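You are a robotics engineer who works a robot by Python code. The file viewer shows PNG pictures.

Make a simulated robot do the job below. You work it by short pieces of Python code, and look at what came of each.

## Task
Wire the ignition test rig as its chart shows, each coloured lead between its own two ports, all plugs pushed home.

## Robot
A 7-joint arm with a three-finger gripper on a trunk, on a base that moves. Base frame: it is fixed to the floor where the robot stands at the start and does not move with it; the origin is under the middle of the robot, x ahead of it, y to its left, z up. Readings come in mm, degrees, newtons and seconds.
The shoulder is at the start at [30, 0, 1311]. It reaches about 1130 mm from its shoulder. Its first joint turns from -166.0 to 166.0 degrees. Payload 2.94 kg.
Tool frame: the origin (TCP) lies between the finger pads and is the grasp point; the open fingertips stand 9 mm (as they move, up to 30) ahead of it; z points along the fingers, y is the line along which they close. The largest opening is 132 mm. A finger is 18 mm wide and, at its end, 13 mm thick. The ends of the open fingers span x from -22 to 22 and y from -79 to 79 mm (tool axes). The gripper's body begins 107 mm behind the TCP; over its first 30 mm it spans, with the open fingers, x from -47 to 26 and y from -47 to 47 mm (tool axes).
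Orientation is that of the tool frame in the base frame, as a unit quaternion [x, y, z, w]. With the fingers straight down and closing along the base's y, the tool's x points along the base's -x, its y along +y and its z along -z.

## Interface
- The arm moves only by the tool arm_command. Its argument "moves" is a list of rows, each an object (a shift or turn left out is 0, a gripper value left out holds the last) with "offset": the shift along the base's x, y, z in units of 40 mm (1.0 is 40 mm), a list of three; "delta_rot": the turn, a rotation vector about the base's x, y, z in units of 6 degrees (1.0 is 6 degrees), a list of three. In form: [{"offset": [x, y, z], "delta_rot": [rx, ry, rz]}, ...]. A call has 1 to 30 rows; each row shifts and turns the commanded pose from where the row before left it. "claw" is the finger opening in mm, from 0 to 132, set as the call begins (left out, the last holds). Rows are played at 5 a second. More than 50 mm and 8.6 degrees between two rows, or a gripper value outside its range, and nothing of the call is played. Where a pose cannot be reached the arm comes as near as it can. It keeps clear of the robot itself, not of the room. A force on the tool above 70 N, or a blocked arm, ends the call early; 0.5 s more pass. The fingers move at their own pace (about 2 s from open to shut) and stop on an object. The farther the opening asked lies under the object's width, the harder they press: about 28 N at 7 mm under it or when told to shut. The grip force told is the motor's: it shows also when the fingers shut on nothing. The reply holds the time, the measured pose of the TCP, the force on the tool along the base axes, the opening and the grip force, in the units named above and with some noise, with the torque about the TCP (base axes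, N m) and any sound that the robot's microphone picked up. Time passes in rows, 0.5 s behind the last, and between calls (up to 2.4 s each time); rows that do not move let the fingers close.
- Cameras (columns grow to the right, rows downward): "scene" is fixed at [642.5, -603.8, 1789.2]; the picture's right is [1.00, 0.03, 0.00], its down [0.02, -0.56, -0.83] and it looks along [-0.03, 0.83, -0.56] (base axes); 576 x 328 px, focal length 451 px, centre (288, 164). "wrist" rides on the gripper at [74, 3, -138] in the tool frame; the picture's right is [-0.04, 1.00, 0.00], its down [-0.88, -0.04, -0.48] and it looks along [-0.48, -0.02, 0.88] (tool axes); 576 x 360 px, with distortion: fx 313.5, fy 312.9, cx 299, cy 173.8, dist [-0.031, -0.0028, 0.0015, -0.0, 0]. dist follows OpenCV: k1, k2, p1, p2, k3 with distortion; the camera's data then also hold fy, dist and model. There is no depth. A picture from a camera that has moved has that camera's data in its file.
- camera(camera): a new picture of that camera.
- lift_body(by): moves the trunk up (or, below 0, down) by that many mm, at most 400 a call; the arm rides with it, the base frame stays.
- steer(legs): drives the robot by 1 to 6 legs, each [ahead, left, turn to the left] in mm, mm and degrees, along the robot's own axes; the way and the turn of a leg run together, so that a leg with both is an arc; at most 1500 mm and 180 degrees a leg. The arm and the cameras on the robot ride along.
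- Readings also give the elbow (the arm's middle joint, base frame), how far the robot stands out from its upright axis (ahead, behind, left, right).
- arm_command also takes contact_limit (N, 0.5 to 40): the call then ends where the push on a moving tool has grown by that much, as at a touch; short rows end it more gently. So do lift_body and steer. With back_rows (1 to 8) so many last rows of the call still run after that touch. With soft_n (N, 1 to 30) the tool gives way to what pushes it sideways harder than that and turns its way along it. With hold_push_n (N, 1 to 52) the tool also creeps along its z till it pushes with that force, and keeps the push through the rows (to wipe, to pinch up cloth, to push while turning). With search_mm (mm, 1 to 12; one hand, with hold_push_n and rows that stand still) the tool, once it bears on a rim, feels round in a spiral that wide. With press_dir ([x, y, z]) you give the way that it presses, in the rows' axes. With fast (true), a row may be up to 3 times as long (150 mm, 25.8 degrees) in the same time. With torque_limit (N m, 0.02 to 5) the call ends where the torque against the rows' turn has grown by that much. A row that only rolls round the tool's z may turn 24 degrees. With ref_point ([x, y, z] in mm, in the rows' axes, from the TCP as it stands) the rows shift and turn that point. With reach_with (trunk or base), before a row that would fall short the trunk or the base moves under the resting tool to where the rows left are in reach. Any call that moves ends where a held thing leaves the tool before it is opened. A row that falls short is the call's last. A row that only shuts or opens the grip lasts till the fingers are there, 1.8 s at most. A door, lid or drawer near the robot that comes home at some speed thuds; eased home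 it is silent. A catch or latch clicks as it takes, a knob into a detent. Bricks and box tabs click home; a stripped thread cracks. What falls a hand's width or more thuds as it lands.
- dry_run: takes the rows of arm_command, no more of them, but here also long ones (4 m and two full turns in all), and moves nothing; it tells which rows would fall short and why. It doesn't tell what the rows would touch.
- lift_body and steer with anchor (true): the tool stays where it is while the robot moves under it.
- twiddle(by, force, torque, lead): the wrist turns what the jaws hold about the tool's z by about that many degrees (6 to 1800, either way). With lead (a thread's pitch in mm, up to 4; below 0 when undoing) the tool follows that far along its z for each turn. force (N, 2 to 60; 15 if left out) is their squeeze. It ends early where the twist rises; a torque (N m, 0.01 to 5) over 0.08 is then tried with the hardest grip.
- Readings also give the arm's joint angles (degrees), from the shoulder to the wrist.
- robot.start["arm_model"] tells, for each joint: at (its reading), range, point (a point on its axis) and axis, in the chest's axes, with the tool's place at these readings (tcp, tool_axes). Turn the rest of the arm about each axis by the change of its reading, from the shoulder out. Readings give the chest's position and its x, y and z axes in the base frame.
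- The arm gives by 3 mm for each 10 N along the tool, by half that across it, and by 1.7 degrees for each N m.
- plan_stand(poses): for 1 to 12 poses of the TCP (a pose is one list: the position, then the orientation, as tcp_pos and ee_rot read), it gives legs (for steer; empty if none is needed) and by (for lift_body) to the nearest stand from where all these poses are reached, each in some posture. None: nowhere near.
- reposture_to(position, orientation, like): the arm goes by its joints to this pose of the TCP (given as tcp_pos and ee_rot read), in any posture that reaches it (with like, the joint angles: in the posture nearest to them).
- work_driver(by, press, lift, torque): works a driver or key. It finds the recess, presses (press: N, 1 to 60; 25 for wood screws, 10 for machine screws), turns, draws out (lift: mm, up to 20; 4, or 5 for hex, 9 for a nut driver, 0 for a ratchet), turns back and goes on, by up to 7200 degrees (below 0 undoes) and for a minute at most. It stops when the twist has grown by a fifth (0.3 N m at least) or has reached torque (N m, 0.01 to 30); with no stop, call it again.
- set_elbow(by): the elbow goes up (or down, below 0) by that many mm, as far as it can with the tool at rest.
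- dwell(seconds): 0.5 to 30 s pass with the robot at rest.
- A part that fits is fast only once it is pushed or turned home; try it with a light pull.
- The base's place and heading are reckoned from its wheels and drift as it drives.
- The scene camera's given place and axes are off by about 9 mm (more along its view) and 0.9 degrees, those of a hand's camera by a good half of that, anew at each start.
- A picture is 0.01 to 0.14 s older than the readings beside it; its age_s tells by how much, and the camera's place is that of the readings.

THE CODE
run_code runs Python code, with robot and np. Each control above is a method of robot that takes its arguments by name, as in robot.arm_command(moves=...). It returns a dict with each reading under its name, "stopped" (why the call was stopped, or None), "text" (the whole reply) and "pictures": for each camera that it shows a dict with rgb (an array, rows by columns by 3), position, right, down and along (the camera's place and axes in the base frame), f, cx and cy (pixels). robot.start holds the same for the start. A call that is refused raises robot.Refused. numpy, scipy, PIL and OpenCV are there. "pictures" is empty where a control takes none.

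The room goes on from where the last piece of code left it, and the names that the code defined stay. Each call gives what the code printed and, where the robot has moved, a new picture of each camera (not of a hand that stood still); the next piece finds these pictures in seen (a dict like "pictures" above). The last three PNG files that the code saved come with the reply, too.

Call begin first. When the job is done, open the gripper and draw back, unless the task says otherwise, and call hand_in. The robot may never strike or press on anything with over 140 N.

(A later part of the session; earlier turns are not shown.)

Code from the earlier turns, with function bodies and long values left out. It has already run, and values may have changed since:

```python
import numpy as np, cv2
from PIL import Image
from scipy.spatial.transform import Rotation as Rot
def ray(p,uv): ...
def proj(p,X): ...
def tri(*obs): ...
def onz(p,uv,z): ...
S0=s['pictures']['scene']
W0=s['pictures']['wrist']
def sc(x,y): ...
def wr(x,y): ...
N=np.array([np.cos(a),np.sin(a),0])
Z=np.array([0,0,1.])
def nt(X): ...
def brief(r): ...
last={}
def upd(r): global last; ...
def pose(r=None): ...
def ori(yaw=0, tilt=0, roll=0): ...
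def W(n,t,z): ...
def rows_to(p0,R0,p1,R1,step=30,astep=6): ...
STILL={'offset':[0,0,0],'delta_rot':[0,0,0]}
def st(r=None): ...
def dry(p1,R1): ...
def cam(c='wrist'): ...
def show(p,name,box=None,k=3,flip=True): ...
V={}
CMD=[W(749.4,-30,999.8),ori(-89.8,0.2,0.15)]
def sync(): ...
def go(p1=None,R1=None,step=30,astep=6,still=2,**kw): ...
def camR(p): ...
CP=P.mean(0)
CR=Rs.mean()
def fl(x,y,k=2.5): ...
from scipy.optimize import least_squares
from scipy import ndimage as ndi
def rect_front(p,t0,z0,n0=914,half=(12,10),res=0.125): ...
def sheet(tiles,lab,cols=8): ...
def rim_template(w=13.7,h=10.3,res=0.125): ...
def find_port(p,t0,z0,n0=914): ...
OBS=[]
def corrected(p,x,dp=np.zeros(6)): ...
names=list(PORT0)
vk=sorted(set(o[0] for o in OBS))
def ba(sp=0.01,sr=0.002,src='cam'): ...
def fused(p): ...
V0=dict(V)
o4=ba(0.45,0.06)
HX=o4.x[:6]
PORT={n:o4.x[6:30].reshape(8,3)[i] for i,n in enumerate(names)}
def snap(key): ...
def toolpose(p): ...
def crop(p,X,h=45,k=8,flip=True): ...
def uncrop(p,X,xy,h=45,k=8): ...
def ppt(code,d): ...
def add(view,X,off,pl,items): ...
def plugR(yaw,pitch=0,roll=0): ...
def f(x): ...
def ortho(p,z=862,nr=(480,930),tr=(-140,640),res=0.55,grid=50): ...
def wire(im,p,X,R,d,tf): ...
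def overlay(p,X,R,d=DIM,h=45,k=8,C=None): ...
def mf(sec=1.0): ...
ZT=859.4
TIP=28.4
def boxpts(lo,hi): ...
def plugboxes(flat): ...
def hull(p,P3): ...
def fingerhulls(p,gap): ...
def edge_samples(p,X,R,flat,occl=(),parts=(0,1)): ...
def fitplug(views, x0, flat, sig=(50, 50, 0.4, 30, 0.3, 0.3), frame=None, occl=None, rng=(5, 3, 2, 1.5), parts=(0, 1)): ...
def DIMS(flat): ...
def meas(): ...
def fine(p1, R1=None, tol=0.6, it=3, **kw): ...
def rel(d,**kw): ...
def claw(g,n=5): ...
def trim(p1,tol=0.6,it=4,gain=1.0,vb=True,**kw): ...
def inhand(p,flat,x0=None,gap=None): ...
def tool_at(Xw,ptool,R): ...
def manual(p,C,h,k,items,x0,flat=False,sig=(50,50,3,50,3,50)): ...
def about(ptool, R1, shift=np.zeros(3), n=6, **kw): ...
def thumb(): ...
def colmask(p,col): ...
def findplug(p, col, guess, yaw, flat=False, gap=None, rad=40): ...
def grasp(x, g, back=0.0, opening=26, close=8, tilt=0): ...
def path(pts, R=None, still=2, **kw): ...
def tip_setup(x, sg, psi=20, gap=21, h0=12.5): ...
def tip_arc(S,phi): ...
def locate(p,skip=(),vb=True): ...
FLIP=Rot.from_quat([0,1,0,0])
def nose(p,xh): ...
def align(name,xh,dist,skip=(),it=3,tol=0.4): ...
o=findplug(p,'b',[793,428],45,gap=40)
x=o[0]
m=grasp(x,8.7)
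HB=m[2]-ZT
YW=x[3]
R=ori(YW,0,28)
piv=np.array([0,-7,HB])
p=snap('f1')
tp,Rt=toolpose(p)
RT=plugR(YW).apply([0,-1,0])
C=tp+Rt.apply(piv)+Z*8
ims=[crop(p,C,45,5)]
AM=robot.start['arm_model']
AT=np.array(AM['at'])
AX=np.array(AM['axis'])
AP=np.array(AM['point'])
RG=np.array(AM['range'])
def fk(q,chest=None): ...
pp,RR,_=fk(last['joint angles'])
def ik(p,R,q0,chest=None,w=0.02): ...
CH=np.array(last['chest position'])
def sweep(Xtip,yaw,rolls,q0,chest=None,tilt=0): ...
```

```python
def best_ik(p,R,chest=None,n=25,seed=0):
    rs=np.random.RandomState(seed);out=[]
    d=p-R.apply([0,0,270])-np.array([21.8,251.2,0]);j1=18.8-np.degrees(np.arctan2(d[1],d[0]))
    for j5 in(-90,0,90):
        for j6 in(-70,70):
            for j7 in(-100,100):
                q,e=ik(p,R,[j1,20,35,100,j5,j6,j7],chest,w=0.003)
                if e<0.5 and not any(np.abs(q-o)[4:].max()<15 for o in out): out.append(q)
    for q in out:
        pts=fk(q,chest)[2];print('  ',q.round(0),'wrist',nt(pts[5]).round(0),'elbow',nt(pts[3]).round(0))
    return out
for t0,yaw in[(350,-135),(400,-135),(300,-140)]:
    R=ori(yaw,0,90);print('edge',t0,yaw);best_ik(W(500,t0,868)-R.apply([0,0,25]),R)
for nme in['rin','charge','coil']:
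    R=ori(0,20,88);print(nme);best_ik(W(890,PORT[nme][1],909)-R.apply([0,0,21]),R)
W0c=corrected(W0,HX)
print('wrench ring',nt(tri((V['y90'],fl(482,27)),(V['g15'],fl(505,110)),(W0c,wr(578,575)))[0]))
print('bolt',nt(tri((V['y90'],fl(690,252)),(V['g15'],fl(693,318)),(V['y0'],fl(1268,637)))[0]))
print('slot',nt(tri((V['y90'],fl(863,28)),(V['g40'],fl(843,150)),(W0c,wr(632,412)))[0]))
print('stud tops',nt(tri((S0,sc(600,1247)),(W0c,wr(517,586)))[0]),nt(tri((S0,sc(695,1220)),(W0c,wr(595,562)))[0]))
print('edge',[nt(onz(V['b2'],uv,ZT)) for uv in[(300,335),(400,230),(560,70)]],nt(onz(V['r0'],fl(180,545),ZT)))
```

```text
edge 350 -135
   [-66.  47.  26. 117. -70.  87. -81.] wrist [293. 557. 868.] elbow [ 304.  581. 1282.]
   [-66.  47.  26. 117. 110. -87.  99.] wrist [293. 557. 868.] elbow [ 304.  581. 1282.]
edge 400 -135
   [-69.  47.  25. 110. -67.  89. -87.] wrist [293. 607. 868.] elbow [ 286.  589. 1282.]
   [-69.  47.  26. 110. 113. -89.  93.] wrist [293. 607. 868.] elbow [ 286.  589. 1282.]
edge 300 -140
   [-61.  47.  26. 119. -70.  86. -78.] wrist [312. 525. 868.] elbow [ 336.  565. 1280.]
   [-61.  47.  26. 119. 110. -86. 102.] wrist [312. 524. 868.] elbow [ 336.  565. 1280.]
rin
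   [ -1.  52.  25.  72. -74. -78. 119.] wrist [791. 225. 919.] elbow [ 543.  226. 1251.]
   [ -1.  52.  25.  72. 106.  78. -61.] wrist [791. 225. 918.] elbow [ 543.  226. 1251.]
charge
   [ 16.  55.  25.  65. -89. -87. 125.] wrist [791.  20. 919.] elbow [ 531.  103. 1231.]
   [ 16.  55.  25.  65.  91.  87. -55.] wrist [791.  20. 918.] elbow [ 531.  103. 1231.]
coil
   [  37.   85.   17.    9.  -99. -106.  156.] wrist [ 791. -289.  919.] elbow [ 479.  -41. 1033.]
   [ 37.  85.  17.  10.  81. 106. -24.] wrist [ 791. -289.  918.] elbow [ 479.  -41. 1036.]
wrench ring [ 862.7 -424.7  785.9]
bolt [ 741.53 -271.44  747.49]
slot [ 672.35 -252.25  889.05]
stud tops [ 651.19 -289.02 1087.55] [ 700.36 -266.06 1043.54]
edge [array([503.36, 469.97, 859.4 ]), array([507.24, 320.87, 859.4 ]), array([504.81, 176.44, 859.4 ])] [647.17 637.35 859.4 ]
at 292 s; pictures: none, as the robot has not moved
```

```python
def zaxis(uv,p=S0):
    o,d=ray(p,uv);a=np.array([21.8,251.2]);s_=((a-o[:2])@d[:2])/(d[:2]@d[:2]);return o+s_*d
print('lid centre',zaxis((72,250)),'lid rim',[ (nt(onz(S0,uv,z))-nt(np.array([21.8,251.2,0]))).round() for z in(800,850) for uv in[(143,250),(70,297)]])
for dz in(0,-100):
  ch=CH+Z*dz;print('chest',ch[2])
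  for t0,yaw in[(470,90),(-10,-90)]:
    print('t0',t0);j1=-32 if t0>228 else 30
    sweep(W(503,t0,868),yaw,-np.sign(yaw)*np.array([0,15,30,45,60,75,90]),[j1,0,35,110,0,35,-yaw-j1],ch)
```

```text
lid centre [ 29.65 256.79 915.59] lid rim [array([179.,  69., 800.]), array([-21., -53., 800.]), array([184.,  14., 850.]), array([  -6., -102.,  850.])]
chest 1102.4
t0 470
90 0 [-35.   3.  32. 112.  -0.  33. -56.] err 0.0 wrist [ 503.  470. 1161.] elbow [ 287.  326. 1485.] J3 [ 152.  235. 1327.]
90 -15 [-41.  -6.  40. 117. -29.  20. -24.] err 0.0 wrist [ 427.  470. 1151.] elbow [ 243.  314. 1489.] J3 [ 122.  212. 1326.]
90 -30 [-49. -24.  62. 111. -68.  24.  20.] err 0.0 wrist [ 357.  470. 1122.] elbow [ 194.  287. 1457.] J3 [  80.  159. 1308.]
90 -45 [-58. -25.  69. 113. -97.  37.  57.] err 0.0 wrist [ 296.  470. 1075.] elbow [ 188.  302. 1439.] J3 [  88.  147. 1305.]
90 -60 [ -67.  -11.   65.  117. -110.   57.   81.] err 0.0 wrist [ 249.  470. 1014.] elbow [ 209.  379. 1417.] J3 [ 124.  190. 1323.]
90 -75 [ -73.   11.   59.  117. -110.   77.   97.] err 0.0 wrist [220. 470. 944.] elbow [ 224.  481. 1359.] J3 [ 154.  268. 1323.]
90 -90 [ -75.   32.   52.  114. -105.   95.  108.] err 0.0 wrist [210. 470. 868.] elbow [ 237.  559. 1272.] J3 [ 174.  342. 1292.]
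t0 -10
-90 0 [ 32.   3.  32. 112.   0.  33.  57.] err 0.0 wrist [ 503.  -10. 1161.] elbow [ 287.  132. 1486.] J3 [ 151.  221. 1327.]
-90 15 [ 38.  -7.  40. 117.  29.  20.  24.] err 0.0 wrist [ 427.  -10. 1151.] elbow [ 243.  143. 1489.] J3 [ 121.  244. 1326.]
-90 30 [ 46. -25.  63. 111.  68.  24. -20.] err 0.0 wrist [ 357.  -10. 1122.] elbow [ 192.  172. 1456.] J3 [  76.  298. 1306.]
-90 45 [ 56. -27.  70. 114.  97.  37. -56.] err 0.0 wrist [ 296.  -10. 1075.] elbow [ 186.  159. 1438.] J3 [  85.  312. 1303.]
-90 60 [ 64. -12.  67. 117. 110.  57. -81.] err 0.0 wrist [ 249.  -10. 1014.] elbow [ 208.   81. 1417.] J3 [ 121.  269. 1322.]
-90 75 [ 70.  10.  61. 117. 110.  78. -97.] err 0.0 wrist [220. -10. 944.] elbow [ 225.  -22. 1359.] J3 [ 153.  191. 1324.]
-90 90 [  72.   32.   53.  114.  106.   95. -108.] err 0.0 wrist [210. -10. 868.] elbow [ 238. -103. 1271.] J3 [ 174.  115. 1294.]
chest 1002.4000000000001
t0 470
90 0 [-35.  -5.  28. 110.  -0.  46. -56.] err 0.0 wrist [ 503.  470. 1161.] elbow [ 231.  288. 1415.] J3 [ 126.  218. 1226.]
90 -15 [-41. -12.  30. 119. -18.  33. -36.] err 0.0 wrist [ 427.  470. 1151.] elbow [ 187.  267. 1422.] J3 [ 104.  197. 1222.]
90 -30 [-49. -22.  41. 121. -50.  29.   1.] err 0.0 wrist [ 357.  470. 1122.] elbow [ 157.  246. 1409.] J3 [  84.  164. 1210.]
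90 -45 [-58. -28.  51. 122. -81.  37.  37.] err 0.0 wrist [ 296.  470. 1075.] elbow [ 150.  243. 1390.] J3 [  83.  138. 1200.]
90 -60 [ -67.  -22.   53.  126. -100.   53.   64.] err 0.0 wrist [ 249.  470. 1014.] elbow [ 169.  291. 1380.] J3 [ 106.  152. 1211.]
90 -75 [ -73.   -6.   53.  127. -106.   73.   83.] err 0.0 wrist [220. 470. 944.] elbow [ 193.  386. 1349.] J3 [ 133.  205. 1226.]
90 -90 [ -75.   13.   50.  125. -106.   92.   98.] err 0.0 wrist [210. 470. 868.] elbow [ 216.  487. 1282.] J3 [ 155.  277. 1221.]
t0 -10
-90 0 [ 32.  -5.  28. 111.   0.  46.  57.] err 0.0 wrist [ 503.  -10. 1161.] elbow [ 230.  170. 1416.] J3 [ 124.  238. 1226.]
-90 15 [ 38. -13.  30. 119.  18.  33.  36.] err 0.0 wrist [ 427.  -10. 1151.] elbow [ 186.  190. 1422.] J3 [ 103.  259. 1222.]
-90 30 [ 47. -23.  41. 121.  50.  29.  -0.] err 0.0 wrist [ 356.  -10. 1122.] elbow [ 155.  212. 1409.] J3 [  81.  292. 1209.]
-90 45 [ 56. -29.  52. 123.  82.  37. -37.] err 0.0 wrist [ 296.  -10. 1075.] elbow [ 148.  217. 1390.] J3 [  80.  319. 1198.]
-90 60 [ 64. -23.  54. 126. 100.  53. -64.] err 0.0 wrist [ 249.  -10. 1014.] elbow [ 167.  170. 1379.] J3 [ 104.  307. 1209.]
-90 75 [ 70.  -7.  54. 127. 107.  73. -84.] err 0.0 wrist [220. -10. 944.] elbow [ 193.   73. 1349.] J3 [ 132.  254. 1225.]
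-90 90 [ 72.  13.  51. 125. 106.  93. -98.] err 0.0 wrist [210. -10. 868.] elbow [ 217.  -30. 1282.] J3 [ 154.  180. 1222.]
at 292 s; pictures: none, as the robot has not moved
```

```python
go(W(680,440,1000),ori(60,0),claw=40);
r=upd(robot.lift_body(by=-150,anchor=True));st();print(r['chest position'],r['trunk travel left (down, up)'],r['stopped'])
go(W(510,450,935),ori(90,0),still=3);st();p=snap('e1')
show(p,'a.png',k=2.5)
def dry2(poses):
    p0,R0=CMD;rows=[]
    for p1,R1 in poses: rows+=rows_to(p0,R0,np.array(p1,float),R1,80,15);p0,R0=np.array(p1,float),R1
    print(robot.dry_run(moves=rows)['text'])
def tcp_for(tip,R): return tip-R.apply([0,0,TIP])
dry2([(tcp_for(W(470,450,920),ori(90,0,-a)),ori(90,0,-a)) for a in(0,30,60,90)]+[(tcp_for(W(480,450,867),ori(90,0,-90)),ori(90,0,-90))])
```

```text
t 296.6 ntz [680.15 440.54 997.5 ] yaw/tilt/roll [59.98  0.3   0.35] F [-0.49  0.39 -0.3 ] tq [ 0.01 -0.    0.01] gap 39.7 0.1 J [-22.3, 7.8, 19.5, 80.5, 0.6, 71.9, -39.0] 
[25.6, 254.1, 954.3] [-17.0, 523.0] None
t 298.8 ntz [510.05 450.28 932.7 ] yaw/tilt/roll [90.    0.24  0.45] F [ 0.35 -1.09  0.7 ] tq [0.   0.01 0.01] gap 39.7 0.1 J [-31.9, -11.8, 27.3, 105.2, 0.5, 59.4, -59.6] 
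every row is in reach
at 299 s; pictures: scene, wrist, a.png
```

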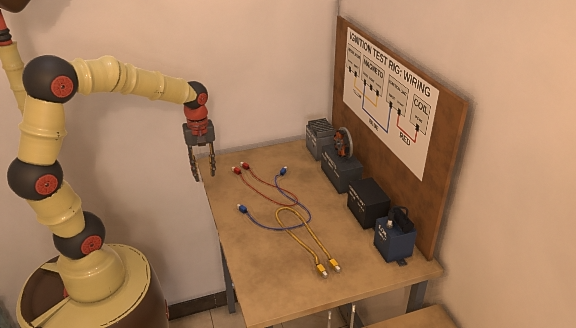

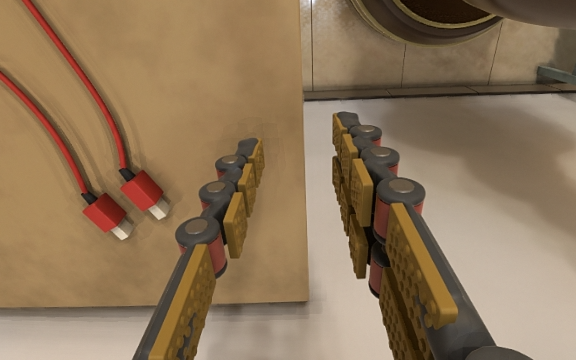

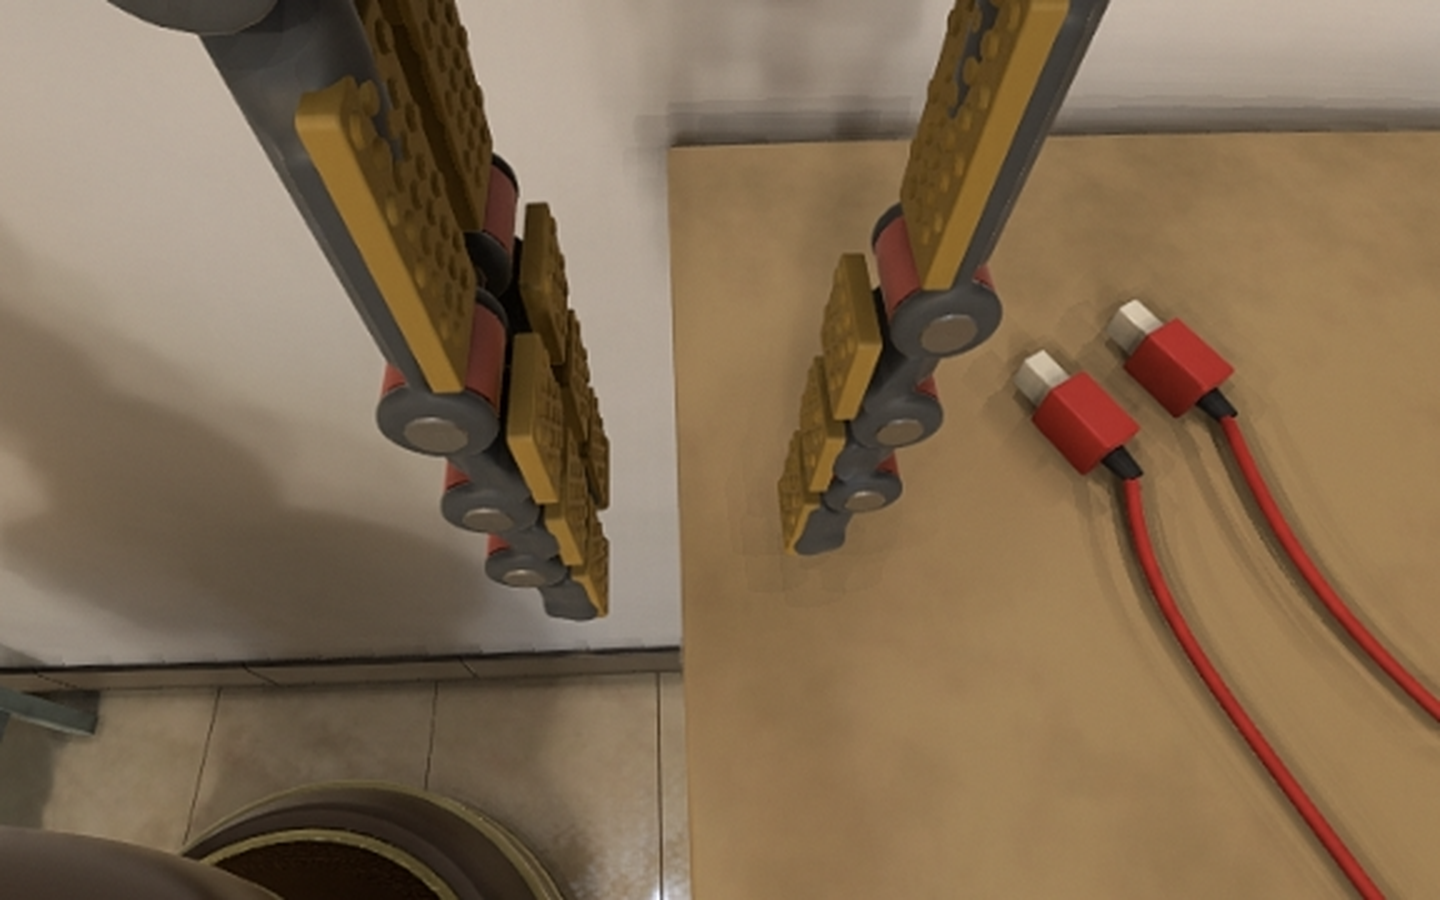

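```python
def edge_n(p,ts,n0=504):
    lab_=cv2.cvtColor(p['rgb'].astype(np.float32)/255,cv2.COLOR_RGB2Lab);out=[]
    ns=np.arange(n0-6,n0+6,0.05)
    for t in ts:
        pr=0
        for dt in(-2,-1,0,1,2):
            uv=proj(p,[W(n,t+dt,ZT) for n in ns]);pr=pr+np.stack([ndi.map_coordinates(lab_[...,c],[uv[:,1],uv[:,0]],order=3) for c in range(3)],1)
        g=np.linalg.norm(pr[20:]-pr[:-20],axis=1);out.append(ns[10:-10][g.argmax()])
    return np.array(out)
print(edge_n(p,[400,420,440,460,480,500,540,580]))
print('wall',nt(onz(p,fl(437,682),0)),nt(onz(p,fl(660,672),0)),'left edge',nt(onz(p,fl(800,143),ZT)))
def lean_path(tip0,tip1,yaw,a0,a1,da=5,**kw):
    n=int(np.ceil(abs(a1-a0)/da));rows=[];pp,Rp=CMD
    for i in range(1,n+1):
        R=ori(yaw,0,a0+(a1-a0)*i/n);q=tcp_for(tip0+(tip1-tip0)*i/n,R)
        rows+=rows_to(pp,Rp,q,R,40,8);pp,Rp=q,R
    r=upd(robot.arm_command(moves=rows+[STILL]*2,**kw))
    if r['stopped'] or 'out of reach' in r['text']: print(r['text']);sync();raise RuntimeError('short')
    CMD[0]=pp;CMD[1]=Rp;return r
lean_path(W(510,450,935-TIP),W(475,450,900),90,0,-45);st()
lean_path(W(475,450,900),W(475,450,868),90,-45,-90);st();print(last['elbow'],nt(np.array(last['elbow'])))
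p=snap('e2');show(p,'a.png',k=2.5)
```

```text
[499.1  499.35 505.7  505.95 505.85 506.   506.15 506.45]
wall [160.15 636.94   0.  ] [464.1  638.12   0.  ] left edge [559.16 631.62 859.4 ]
t 301.2 ntz [453.96 450.45 918.8 ] yaw/tilt/roll [ 89.9   -0.07 -44.65] F [-0.28  0.1  -0.1 ] tq [0.01 0.01 0.  ] gap 39.7 0.1 J [-61.7, -41.3, 46.1, 125.2, -62.4, 43.8, 15.5] 
t 303.7 ntz [445.13 451.36 867.  ] yaw/tilt/roll [106.56 -16.37 -89.74] F [-0.02  0.54 -0.5 ] tq [-0.01  0.01  0.01] gap 39.7 0.1 J [-81.5, -37.6, 85.4, 114.3, -99.5, 86.8, 72.3] 
[39.8, 320.9, 1249.3] [ 148.16  287.42 1249.3 ]
at 304 s; pictures: scene, wrist, a.png
```

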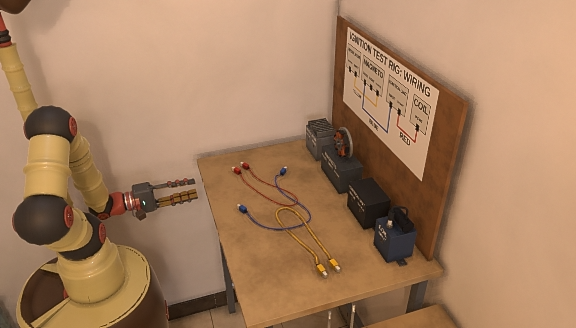

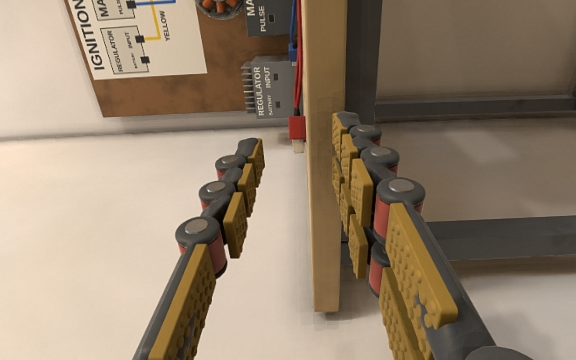

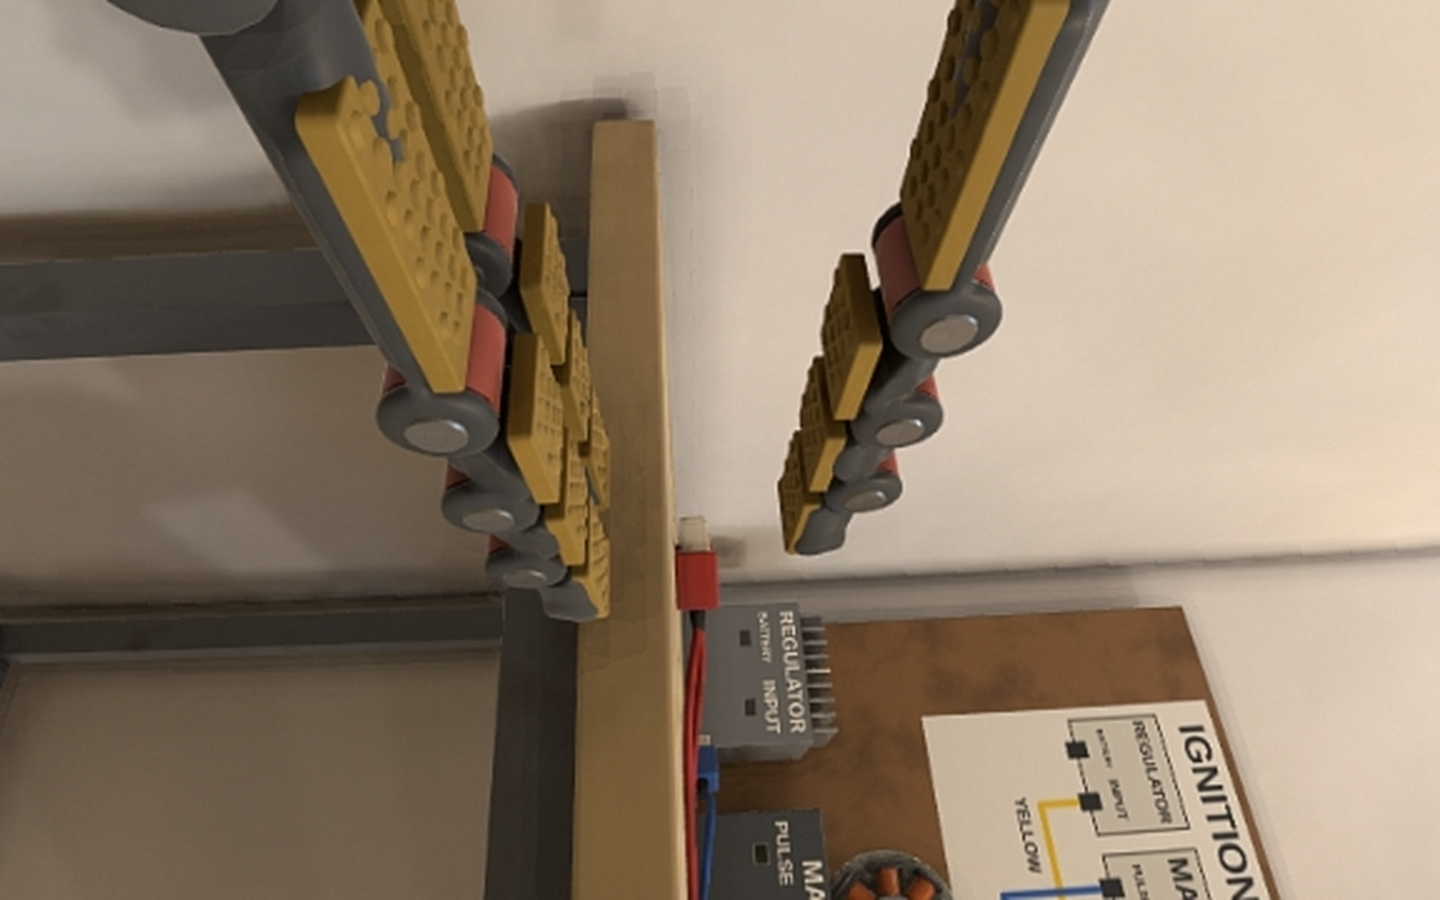

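```python
claw(26,4)
rel(N*20,step=5)
r=rel(N*18,step=1,still=0,contact_limit=2);st();p=snap('e3');tp,Rt=toolpose(p);print('tip',nt(tp+Rt.apply([0,13,TIP])),'cmd',nt(CMD[0]),mf())
rel(N*1.0);print(mf());p=snap('e3');tp,Rt=toolpose(p);print('tip',nt(tp+Rt.apply([0,13,TIP])))
Image.fromarray(crop(p,tp+Rt.apply([0,0,TIP]),60,7)).save('a.png')
rel(-N*25,step=8)
```

```text
STOPPED stopped in row 11: the force on the tool changed by as much as was asked; the commanded pose now lies on the row's line, as far along as the tool got
t 309.4 ntz [475.16 450.43 865.2 ] yaw/tilt/roll [113.69 -23.49 -89.59] F [-1.2   0.23  0.1 ] tq [0.02 0.08 0.01] gap 25.4 0.0 J [-74.1, -32.1, 86.0, 111.5, -106.7, 85.5, 76.0] stopped in row 11: the force on the tool changed by as much as was asked; the commanded pose now lies on the row's line, as far along as the tool got
tip [504.07 450.28 852.92] cmd [475.16 450.43 865.2 ] [-1.4   0.48  0.03]
[-1.43 -0.05  0.59]
tip [504.16 450.12 853.32]
at 314 s; pictures: scene, wrist, a.png
```

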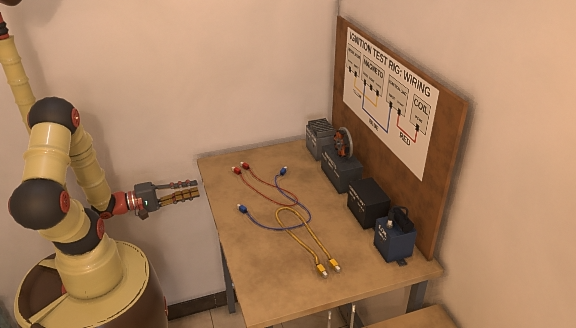

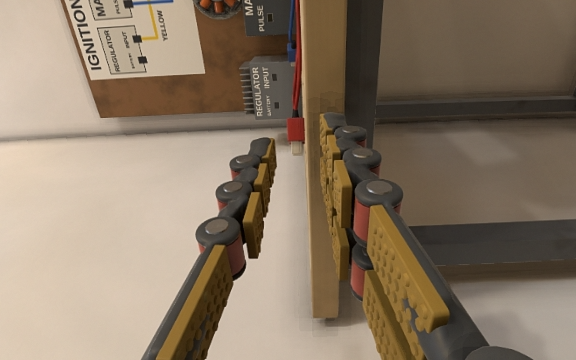

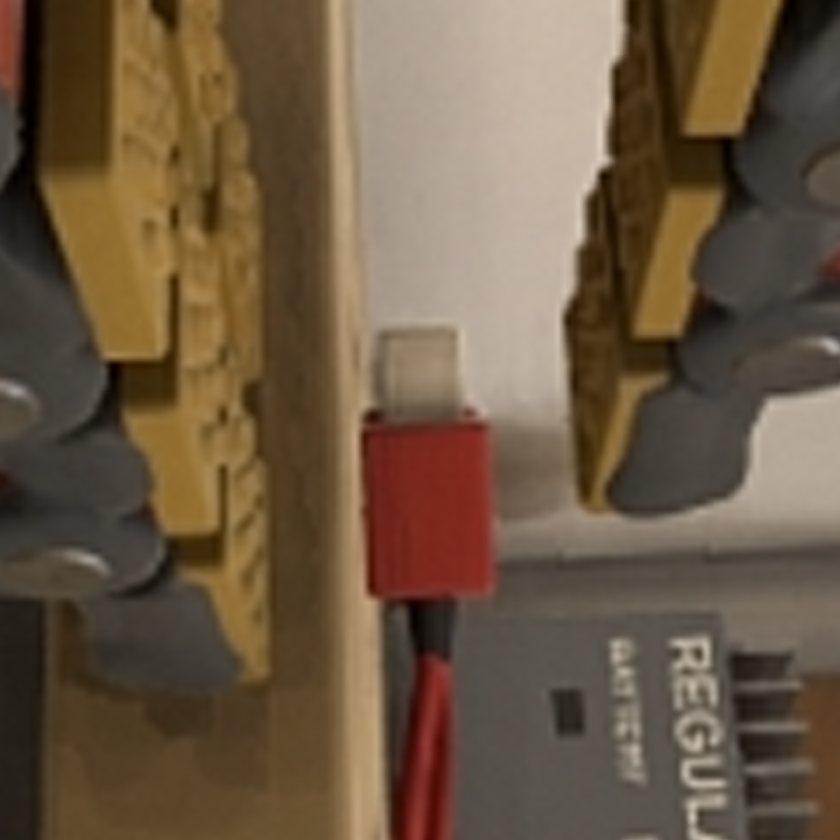

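```python
lean_path(CMD[0]+CMD[1].apply([0,0,TIP]),W(480,450,900),90,-90,-45)
lean_path(W(480,450,900),W(540,440,925),90,-45,0);st()
Vf={k:fused(V0[k]) for k in vk}
def f(x):
    X=x[6:30].reshape(8,3);D=x[30:].reshape(-1,6)
    C={k:corrected(Vf[k],x[:6],D[i]) for i,k in enumerate(vk)}
    e=[(proj(C[k],W(*X[names.index(n)]))[0]-uv)/0.2 for k,n,uv in OBS]
    cp=CP+CR.apply(x[:3]);M=(CR*Rot.from_rotvec(np.radians(x[3:6]))).as_matrix();tc=dict(V['touch']);tc.update(position=cp,right=M[:,0],down=M[:,1],along=M[:,2])
    pad=(proj(tc,[(9,-8,30),(22,8,30)])-np.array([[282.3,138.0],[310.7,114.6]])).ravel()/0.6
    return np.r_[np.ravel(e),x[:3]/4,x[3:6]/0.5,(D[:,:3]/0.5).ravel(),(D[:,3:]/0.06).ravel(),(cp[2]+134.5)/0.15,pad]
o5=least_squares(f,o4.x,x_scale='jac');print(o5.cost,o4.cost,o5.x[:6],o5.fun[-4:])
HX=o5.x[:6];PORT={n:o5.x[6:30].reshape(8,3)[i] for i,n in enumerate(names)};print(PORT)
CPc=CP+CR.apply(HX[:3]);CRc=CR*Rot.from_rotvec(np.radians(HX[3:]));print(CPc)
for k in V0: V[k]=corrected(fused(V0[k]),HX)
TIP=30.;ZT=857.8
print(fitplug([V[k] for k in('b0','b1','b2','B2a')],[630.4,308.2,866,124,0,0],False,(50,50,50,30,.3,.3))[:3])
print(edge_n(V['e1'],[440,460,480,500,540,580]))
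```

```text
t 318.5 ntz [541.6  439.31 954.7 ] yaw/tilt/roll [90.16 -0.03 -0.16] F [-0.29 -0.21 -0.2 ] tq [-0.01 -0.01  0.  ] gap 25.5 0.1 J [-29.1, -6.8, 22.2, 105.0, -0.1, 59.1, -62.2] 
20.516551041455283 19.76964642733233 [ 0.16 -3.23  2.02 -0.05  0.17  0.07] [ 0.45  0.13 -0.49 -0.01]
{'bat': array([914.38, 549.81, 908.3 ]), 'rin': array([914.28, 495.99, 908.25]), 'pulse': array([914.66, 395.16, 907.68]), 'light': array([914.55, 343.12, 907.53]), 'charge': array([914.16, 291.23, 907.85]), 'iin': array([913.97, 172.04, 907.69]), 'iout': array([913.72, 114.01, 907.78]), 'coil': array([913.8 , -17.37, 907.34])}
[  74.78    3.66 -134.56]
(array([630.23, 308.44, 865.2 , 124.21,   0.14,  -0.58]), np.float64(0.4747296848743896), 530)
[505.75 505.95 505.9  506.05 506.2  506.55]
at 318 s; pictures: scene, wrist
```

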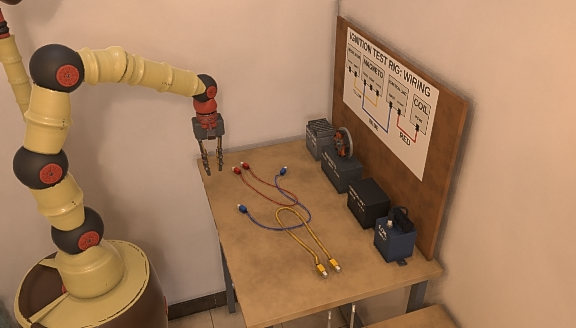

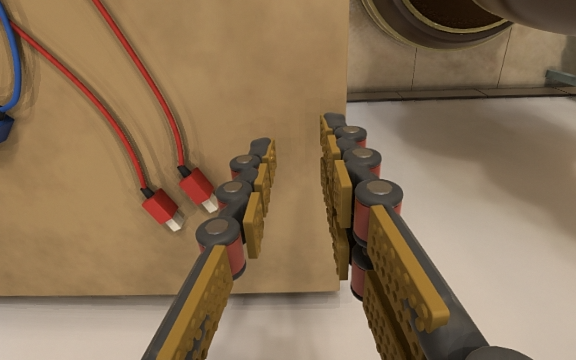

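```python
go(W(700,440,1000),ori(60,0),claw=40)
r=upd(robot.lift_body(by=150,anchor=True));print(r['chest position'],r['stopped'])
def look(col,guess,yaw,z=918,flat=False):
    go(W(guess[0],guess[1],z),ori(yaw,0),claw=40,still=4);p=snap('look')
    o=findplug(p,col,guess,yaw,flat,gap=40);return o
o=look('b',[778,440],45);x=o[0]
m=grasp(x,4)
rel(Z*40,step=12);go(W(820,330,1010),ori(30,0),step=20,still=0);go(W(850,150,1010),ori(-25,0),step=20,still=0);go(W(855,-50,950),ori(-70,0),step=20)
def scene(name='a.png',box=(190,100,450,310),k=5): show(cam('scene'),name,box=box,k=k,flip=False)
scene();st()
```

```text
[28.5, 255.2, 1113.3] None
plug [777.07 435.66 865.8   46.41   0.     0.  ] rms 0.20 n 138 iou 0.62 d 3
grasp err [-2.27  0.43 -1.73]
t 330.1 ntz [774.34 436.47 890.  ] yaw/tilt/roll [46.39 -0.06 -0.1 ] F [-0.71 -0.48  0.6 ] tq [-0.02  0.01  0.  ] gap 13.9 17.7 J [-19.3, 31.7, 22.2, 76.9, 0.0, 48.9, -28.2] 
t 339.5 ntz [853.53 -50.   948.4 ] yaw/tilt/roll [-70.    -0.16  -0.2 ] F [-0.82  0.09  0.  ] tq [0.03 0.02 0.01] gap 13.9 17.4 J [20.1, 44.5, 13.2, 57.1, 0.0, 65.1, 48.8]
at 340 s; pictures: scene, wrist, a.png
```

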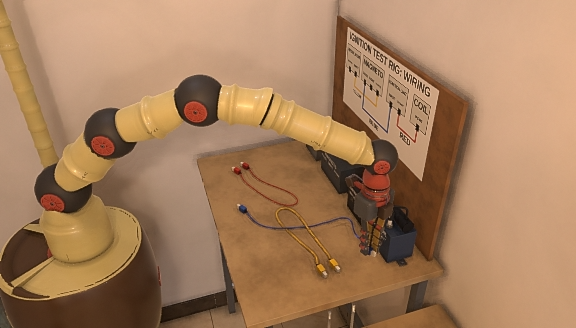

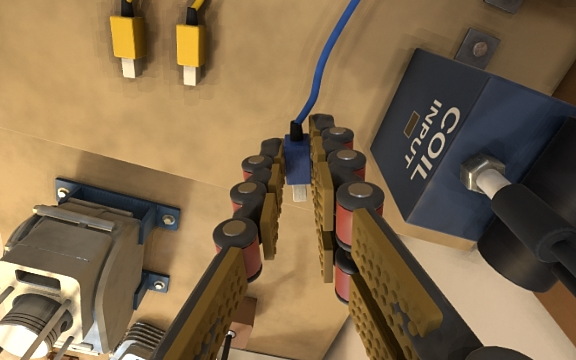

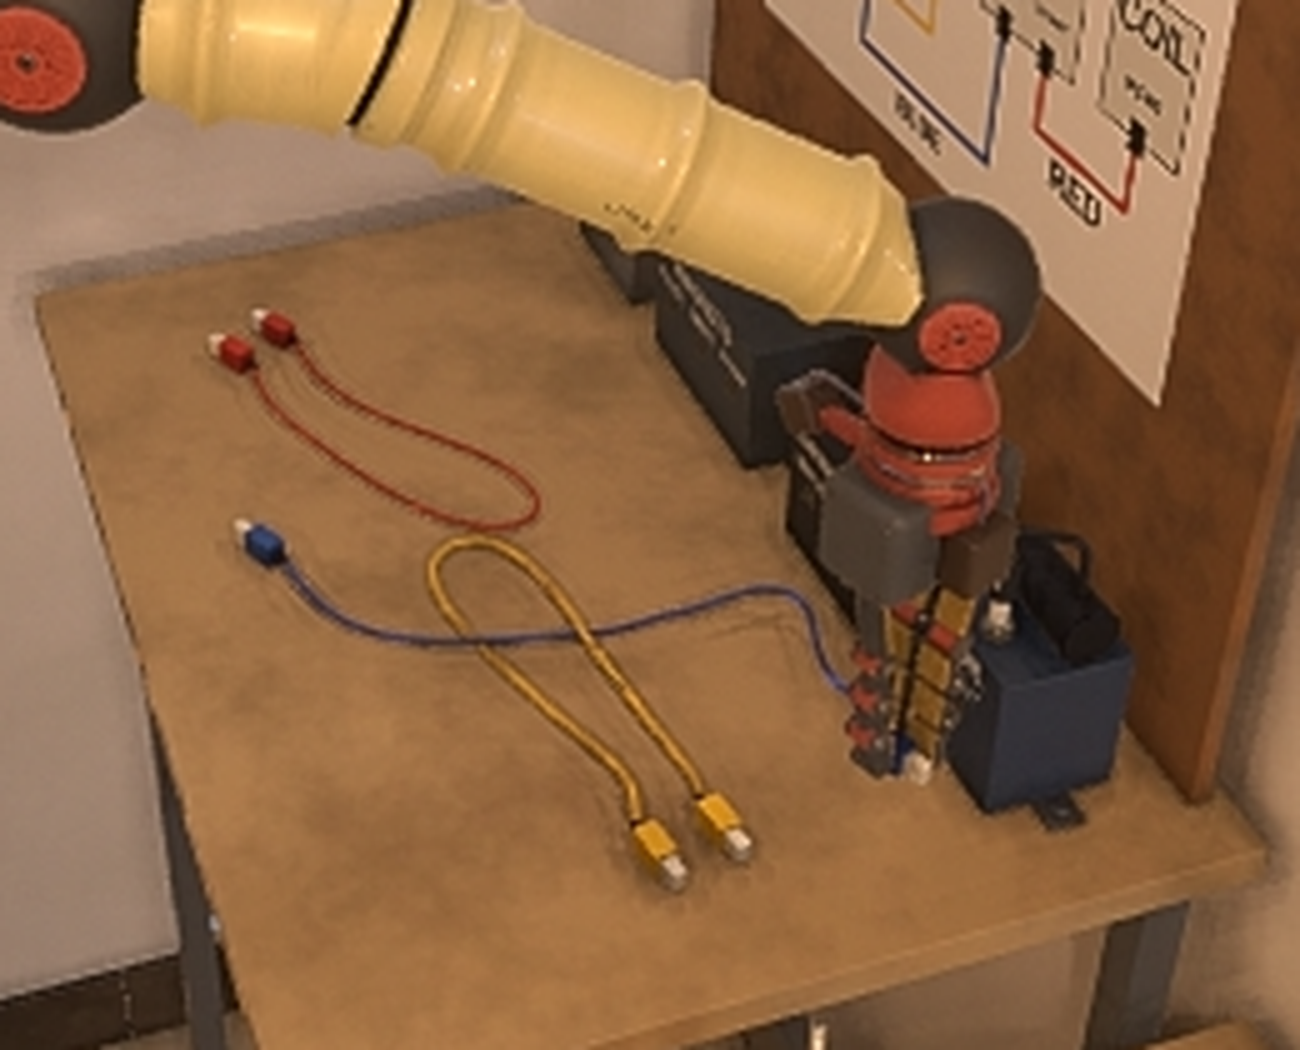

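```python
def putdown(n,t,yaw,z0=902,lift=30):
    go(W(n,t,z0),ori(yaw,0),step=15)
    r=rel(-Z*(z0-884),step=2,still=0,contact_limit=2);st()
    claw(26,4);rel(Z*lift,step=10)
putdown(838,-45,-70)
o=look('b',[838,-45],-70);B2=o[0]
o=look('y',[772,-26],-83);Y2=o[0]
Image.fromarray(overlay(V['look'],*o[3],h=90,k=5)).save('b.png');scene()
```

```text
STOPPED stopped in row 7: the force on the tool changed by as much as was asked; the commanded pose now lies on the row's line, as far along as the tool got
t 342.8 ntz [838.42 -43.59 890.5 ] yaw/tilt/roll [-70.    -0.22  -0.35] F [-0.12  0.26  0.2 ] tq [-0.03  0.02  0.  ] gap 13.9 17.8 J [20.1, 44.0, 16.9, 60.9, 0.0, 58.1, 48.7] stopped in row 7: the force on the tool changed by as much as was asked; the commanded pose now lies on the row's line, as far along as the tool got
Traceback (most recent call last):
  File "code53", line 7, in <module>
    o=look('b',[838,-45],-70);B2=o[0]
  File "code52", line 6, in look
    o=findplug(p,col,guess,yaw,flat,gap=40);return o
  File "code37", line 12, in findplug
    d,i=min(cands);c=nt(onz(p,cen[i],zc));blob=lb==i
        ~~~^^^^^^^
ValueError: min() iterable argument is empty
at 346 s; pictures: scene, wrist
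```

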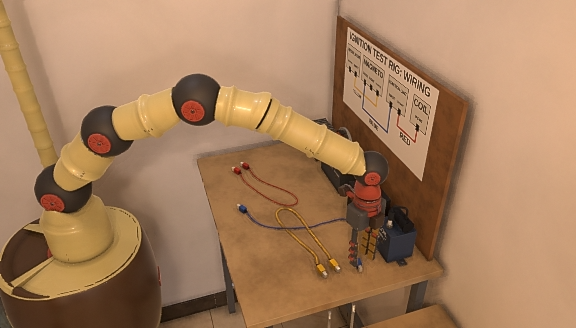

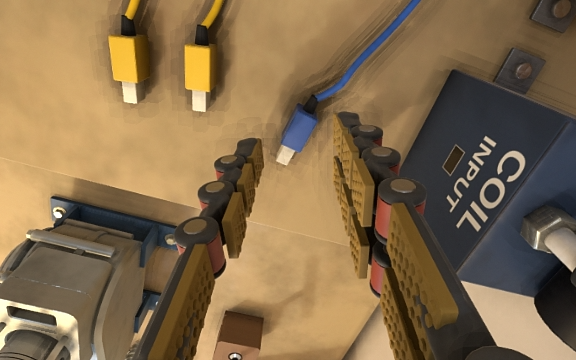

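```python
def colmask(p,col):
    h=cv2.cvtColor(p['rgb'],cv2.COLOR_RGB2HSV).astype(int);H,S_,V_=h[...,0],h[...,1],h[...,2]
    if col=='b': return (H>100)&(H<128)&(S_>80)&(V_>30)
    if col=='r': return ((H<7)|(H>172))&(S_>135)&(V_>50)
    if col=='y': return (H>15)&(H<30)&(S_>165)&(V_>100)
B2=findplug(V['look'],'b',[838,-45],-98,gap=40)[0]
o=look('y',[772,-26],-83);Y2=o[0]
Image.fromarray(overlay(V['look'],*o[3],h=90,k=5)).save('b.png')
TAU=27
def simpath(poses,q=None,n=6):
    q=last['joint angles'] if q is None else q;p0,R0=CMD
    for p1,R1 in poses:
        rv=(R1*R0.inv()).as_rotvec();mn=[]
        for i in range(1,n+1):
            q,e=ik(p0+(p1-p0)*i/n,Rot.from_rotvec(rv*i/n)*R0,q);mn.append(q[5])
        pts=fk(q)[2];print(q.round(0),'err %.1f minJ6 %.0f'%(e,min(mn)),'wrist',nt(pts[5]).round(),'elbow',nt(pts[3]).round());p0,R0=p1,R1
P=[(W(772,-24,892),ori(-83,TAU)),(W(772,-10,1000),ori(-83,TAU)),(W(790,200,1040),ori(-40,TAU,15)),(W(810,400,1020),ori(0,TAU,40)),(W(830,480,970),ori(0,TAU,88)),(W(880,478,908),ori(0,TAU,88))]
simpath(P);dry2(P)
```

```text
plug [836.83 -38.24 865.8  -97.89   0.     0.  ] rms 0.52 n 137 iou 0.69 d 6
plug [772.18 -19.27 865.8  -81.39   0.     0.  ] rms 0.43 n 133 iou 0.75 d 5
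[ 10.  28.  28.  80. -40.  42. 101.] err 0.0 minJ6 42 wrist [ 757.   97. 1131.] elbow [ 447.  160. 1399.]
[  9.  21.  24.  81. -34.  51.  94.] err 0.0 minJ6 43 wrist [ 757.  111. 1239.] elbow [ 405.  174. 1448.]
[ -2.   6.  25.  99. -20.  21.  61.] err 0.0 minJ6 21 wrist [ 657.  231. 1271.] elbow [ 315.  225. 1505.]
[ -4.  11.  33.  90.  75.  35. -48.] err 0.0 minJ6 17 wrist [ 688.  246. 1203.] elbow [ 366.  232. 1464.]
[ -3.  39.  28.  89. 116.  77. -69.] err 0.0 minJ6 41 wrist [708. 241. 978.] elbow [ 500.  234. 1337.]
[ -3.  51.  24.  78. 115.  76. -67.] err 0.0 minJ6 76 wrist [758. 239. 916.] elbow [ 539.  233. 1269.]
every row is in reach
at 348 s; pictures: scene, wrist, b.png
```

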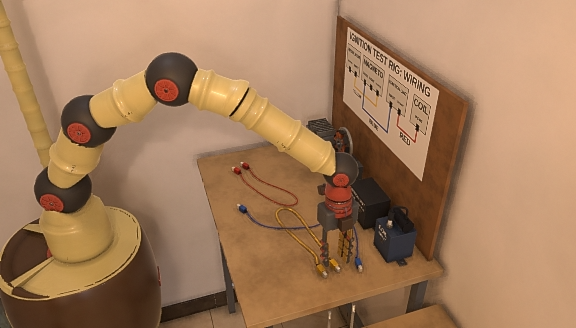

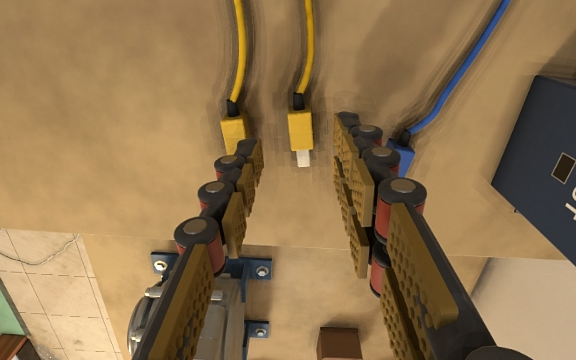

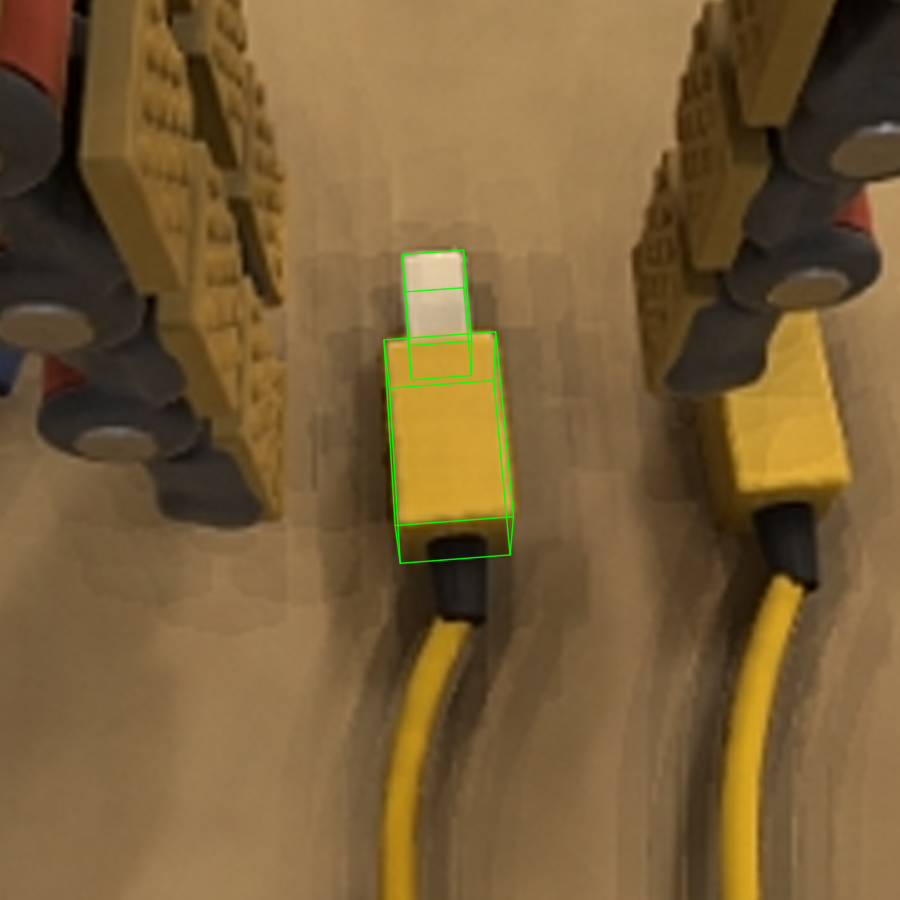

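```python
def plug_in_tool(p,x):
    tp,R=toolpose(p);F=R*FLIP
    return np.r_[F.inv().apply(W(*x[:3])-tp),(F.inv()*plugR(*x[3:])).as_euler('ZYX',degrees=True)]
def grasp_tilt(col,x,back=2.0,tau=None,opening=26,close=6):
    tau=TAU if tau is None else tau
    R=ori(x[3],tau);fw=plugR(x[3]).apply([1,0,0]);g=22*np.sin(np.radians(tau))
    tg=tcp_for(W(x[0],x[1],ZT+g)-fw*back,R)
    go(tg+Z*22,R,step=10,astep=5,still=4,claw=opening)
    # look again from here and aim relative to the plug
    p=snap('pre');o=fitplug([p],x,False,(50,50,0.03,30,0.03,0.03),occl=fingerhulls(p,opening),rng=(3,2,1.5));x=o[0];print('  refit',x,o[1],o[2])
    tg=tcp_for(W(x[0],x[1],ZT+g)-fw*back,R)
    rel(tg+Z*5-toolpose(p)[0],step=4,still=3,contact_limit=4)
    r=rel(-Z*9,step=0.8,still=0,contact_limit=2);zt=meas()[0][2];print('  touch at',zt-tg[2])
    rel(Z*0.8,still=2);p=snap('pre2')
    o=fitplug([p],x,False,(50,50,0.03,30,0.03,0.03),occl=fingerhulls(p,opening),rng=(3,2,1.5));xi=plug_in_tool(p,o[0]);print('  before closing',xi,o[1],o[2])
    claw(close,7);st();xi[1]=0;xi[3]=0;xi[5]=0
    return xi
def inhand(p,x0,flat=False,sig=(2,0.3,2,1.5,2,0.5),rng=(3,2,1.5)):
    tp,R=toolpose(p);fr=(tp,R*FLIP)
    x,e,n_,(X,Rp)=fitplug([p],x0,flat,sig,frame=fr,occl=[],rng=rng)
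    print('  in hand',x,'rms %.2f n %d'%(e,n_));return x,X,Rp
xi=grasp_tilt('y',Y2)
rel(Z*25,step=8);st();p=snap('h');xh,X,Rp=inhand(p,xi)
Image.fromarray(np.hstack([crop(p,X,45,7),overlay(p,X,Rp,h=45,k=7)])).save('a.png')
```

```text
refit [772.57 -20.4  865.8  -81.15   0.     0.  ] 0.6086753090946684 126
STOPPED stopped in row 8: the force on the tool changed by as much as was asked; the commanded pose now lies on the row's line, as far along as the tool got
  touch at 1.3694285873891658
  before closing [  0.27  -0.88 -34.28   0.85  27.21  -0.01] 0.5841215316290684 122
t 357.4 ntz [771.33  -5.26 896.9 ] yaw/tilt/roll [-81.49  27.25   0.29] F [ 0.44  0.05 -0.2 ] tq [0.   0.01 0.01] gap 14.1 18.1 J [9.3, 24.5, 31.0, 80.7, -40.6, 41.3, 101.6] 
t 359.0 ntz [769.97  -6.04 922.  ] yaw/tilt/roll [-81.49  27.25   0.29] F [ 0.29  0.21 -0.3 ] tq [-0.01  0.03  0.  ] gap 14.1 18.5 J [9.3, 22.8, 29.9, 81.2, -39.0, 43.0, 99.4] 
  in hand [  1.31  -0.28 -37.23  -0.57  25.55  -0.08] rms 0.47 n 127
at 359 s; pictures: scene, wrist, a.png
```

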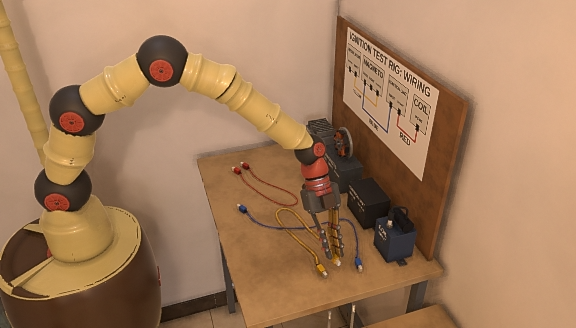

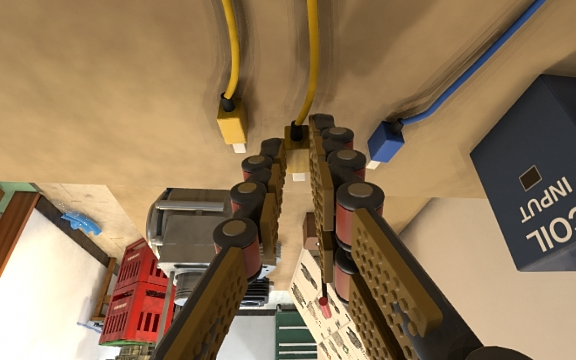

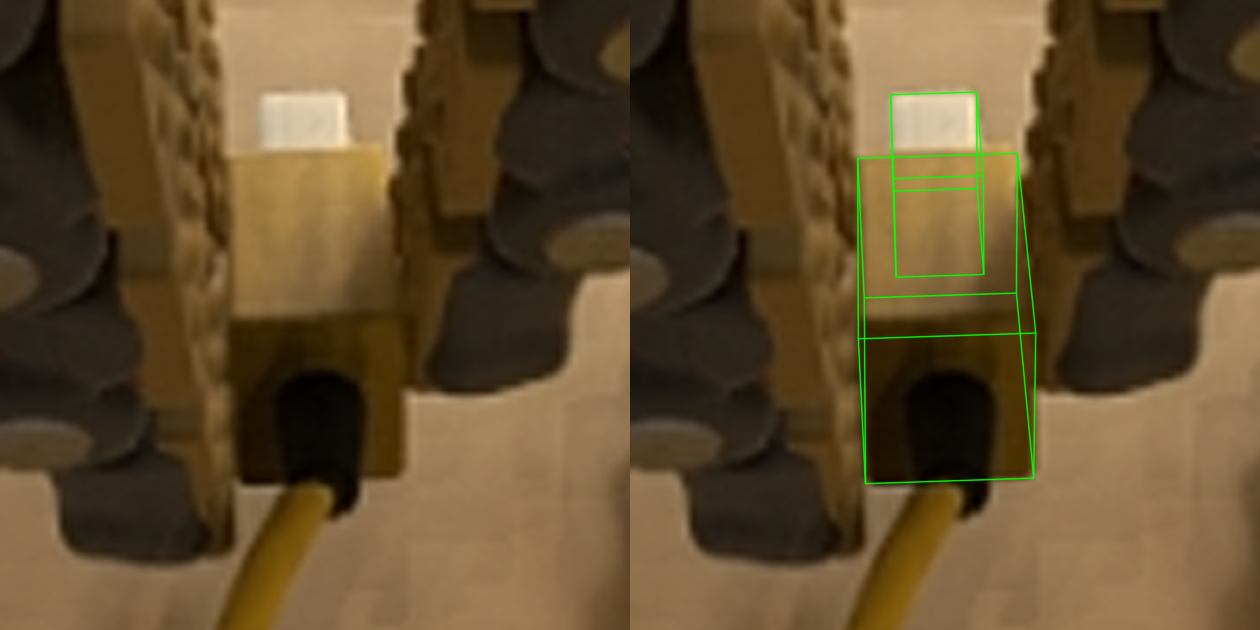

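```python
claw(0,4);st()
xh,X,Rp=inhand(snap('h'),xi,sig=(1,0.3,0.1,1.5,0.5,0.5))
for q,R in P[1:3]: go(q,R,step=20,astep=5,still=0);st()
scene('a.png',box=(190,60,450,310),k=4)
for q,R in P[3:5]: go(q,R,step=20,astep=5);st()
scene('b.png',box=(190,60,450,310),k=4)
```

```text
t 359.9 ntz [769.94  -6.14 921.9 ] yaw/tilt/roll [-81.49  27.25   0.29] F [-0.32  0.01 -1.  ] tq [ 0.01 -0.    0.02] gap 14.1 18.1 J [9.3, 22.8, 29.9, 81.2, -39.0, 43.0, 99.4] 
  in hand [  0.15  -0.21 -34.29  -0.59  27.13  -0.05] rms 0.57 n 125
t 361.2 ntz [770.4  -10.67 999.4 ] yaw/tilt/roll [-83.35  26.85  -0.19] F [ 1.06 -0.6  -1.  ] tq [-0.01  0.    0.03] gap 14.1 18.1 J [9.7, 19.7, 25.7, 80.4, -33.8, 50.6, 93.5] 
t 364.5 ntz [ 789.64  198.02 1040.3 ] yaw/tilt/roll [-40.    26.96  14.6 ] F [ 0.66 -0.24 -0.3 ] tq [0.   0.03 0.02] gap 14.1 18.1 J [-1.4, 4.0, 27.7, 97.8, -18.9, 21.6, 59.7] 
t 367.4 ntz [ 807.88  400.79 1018.9 ] yaw/tilt/roll [-0.29 26.89 39.84] F [-0.02  0.54 -0.4 ] tq [-0.01  0.01 -0.01] gap 14.1 18.4 J [-3.2, 0.1, 51.4, 78.8, 69.3, 36.4, -41.8] 
t 370.2 ntz [826.11 479.01 970.4 ] yaw/tilt/roll [-2.49 24.36 87.74] F [0.03 0.09 0.4 ] tq [ 0.   -0.05 -0.03] gap 14.1 18.5 J [-2.3, 18.5, 66.3, 61.5, 113.1, 73.3, -60.4]
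at 370 s; pictures: scene, wrist, a.png, b.png
```

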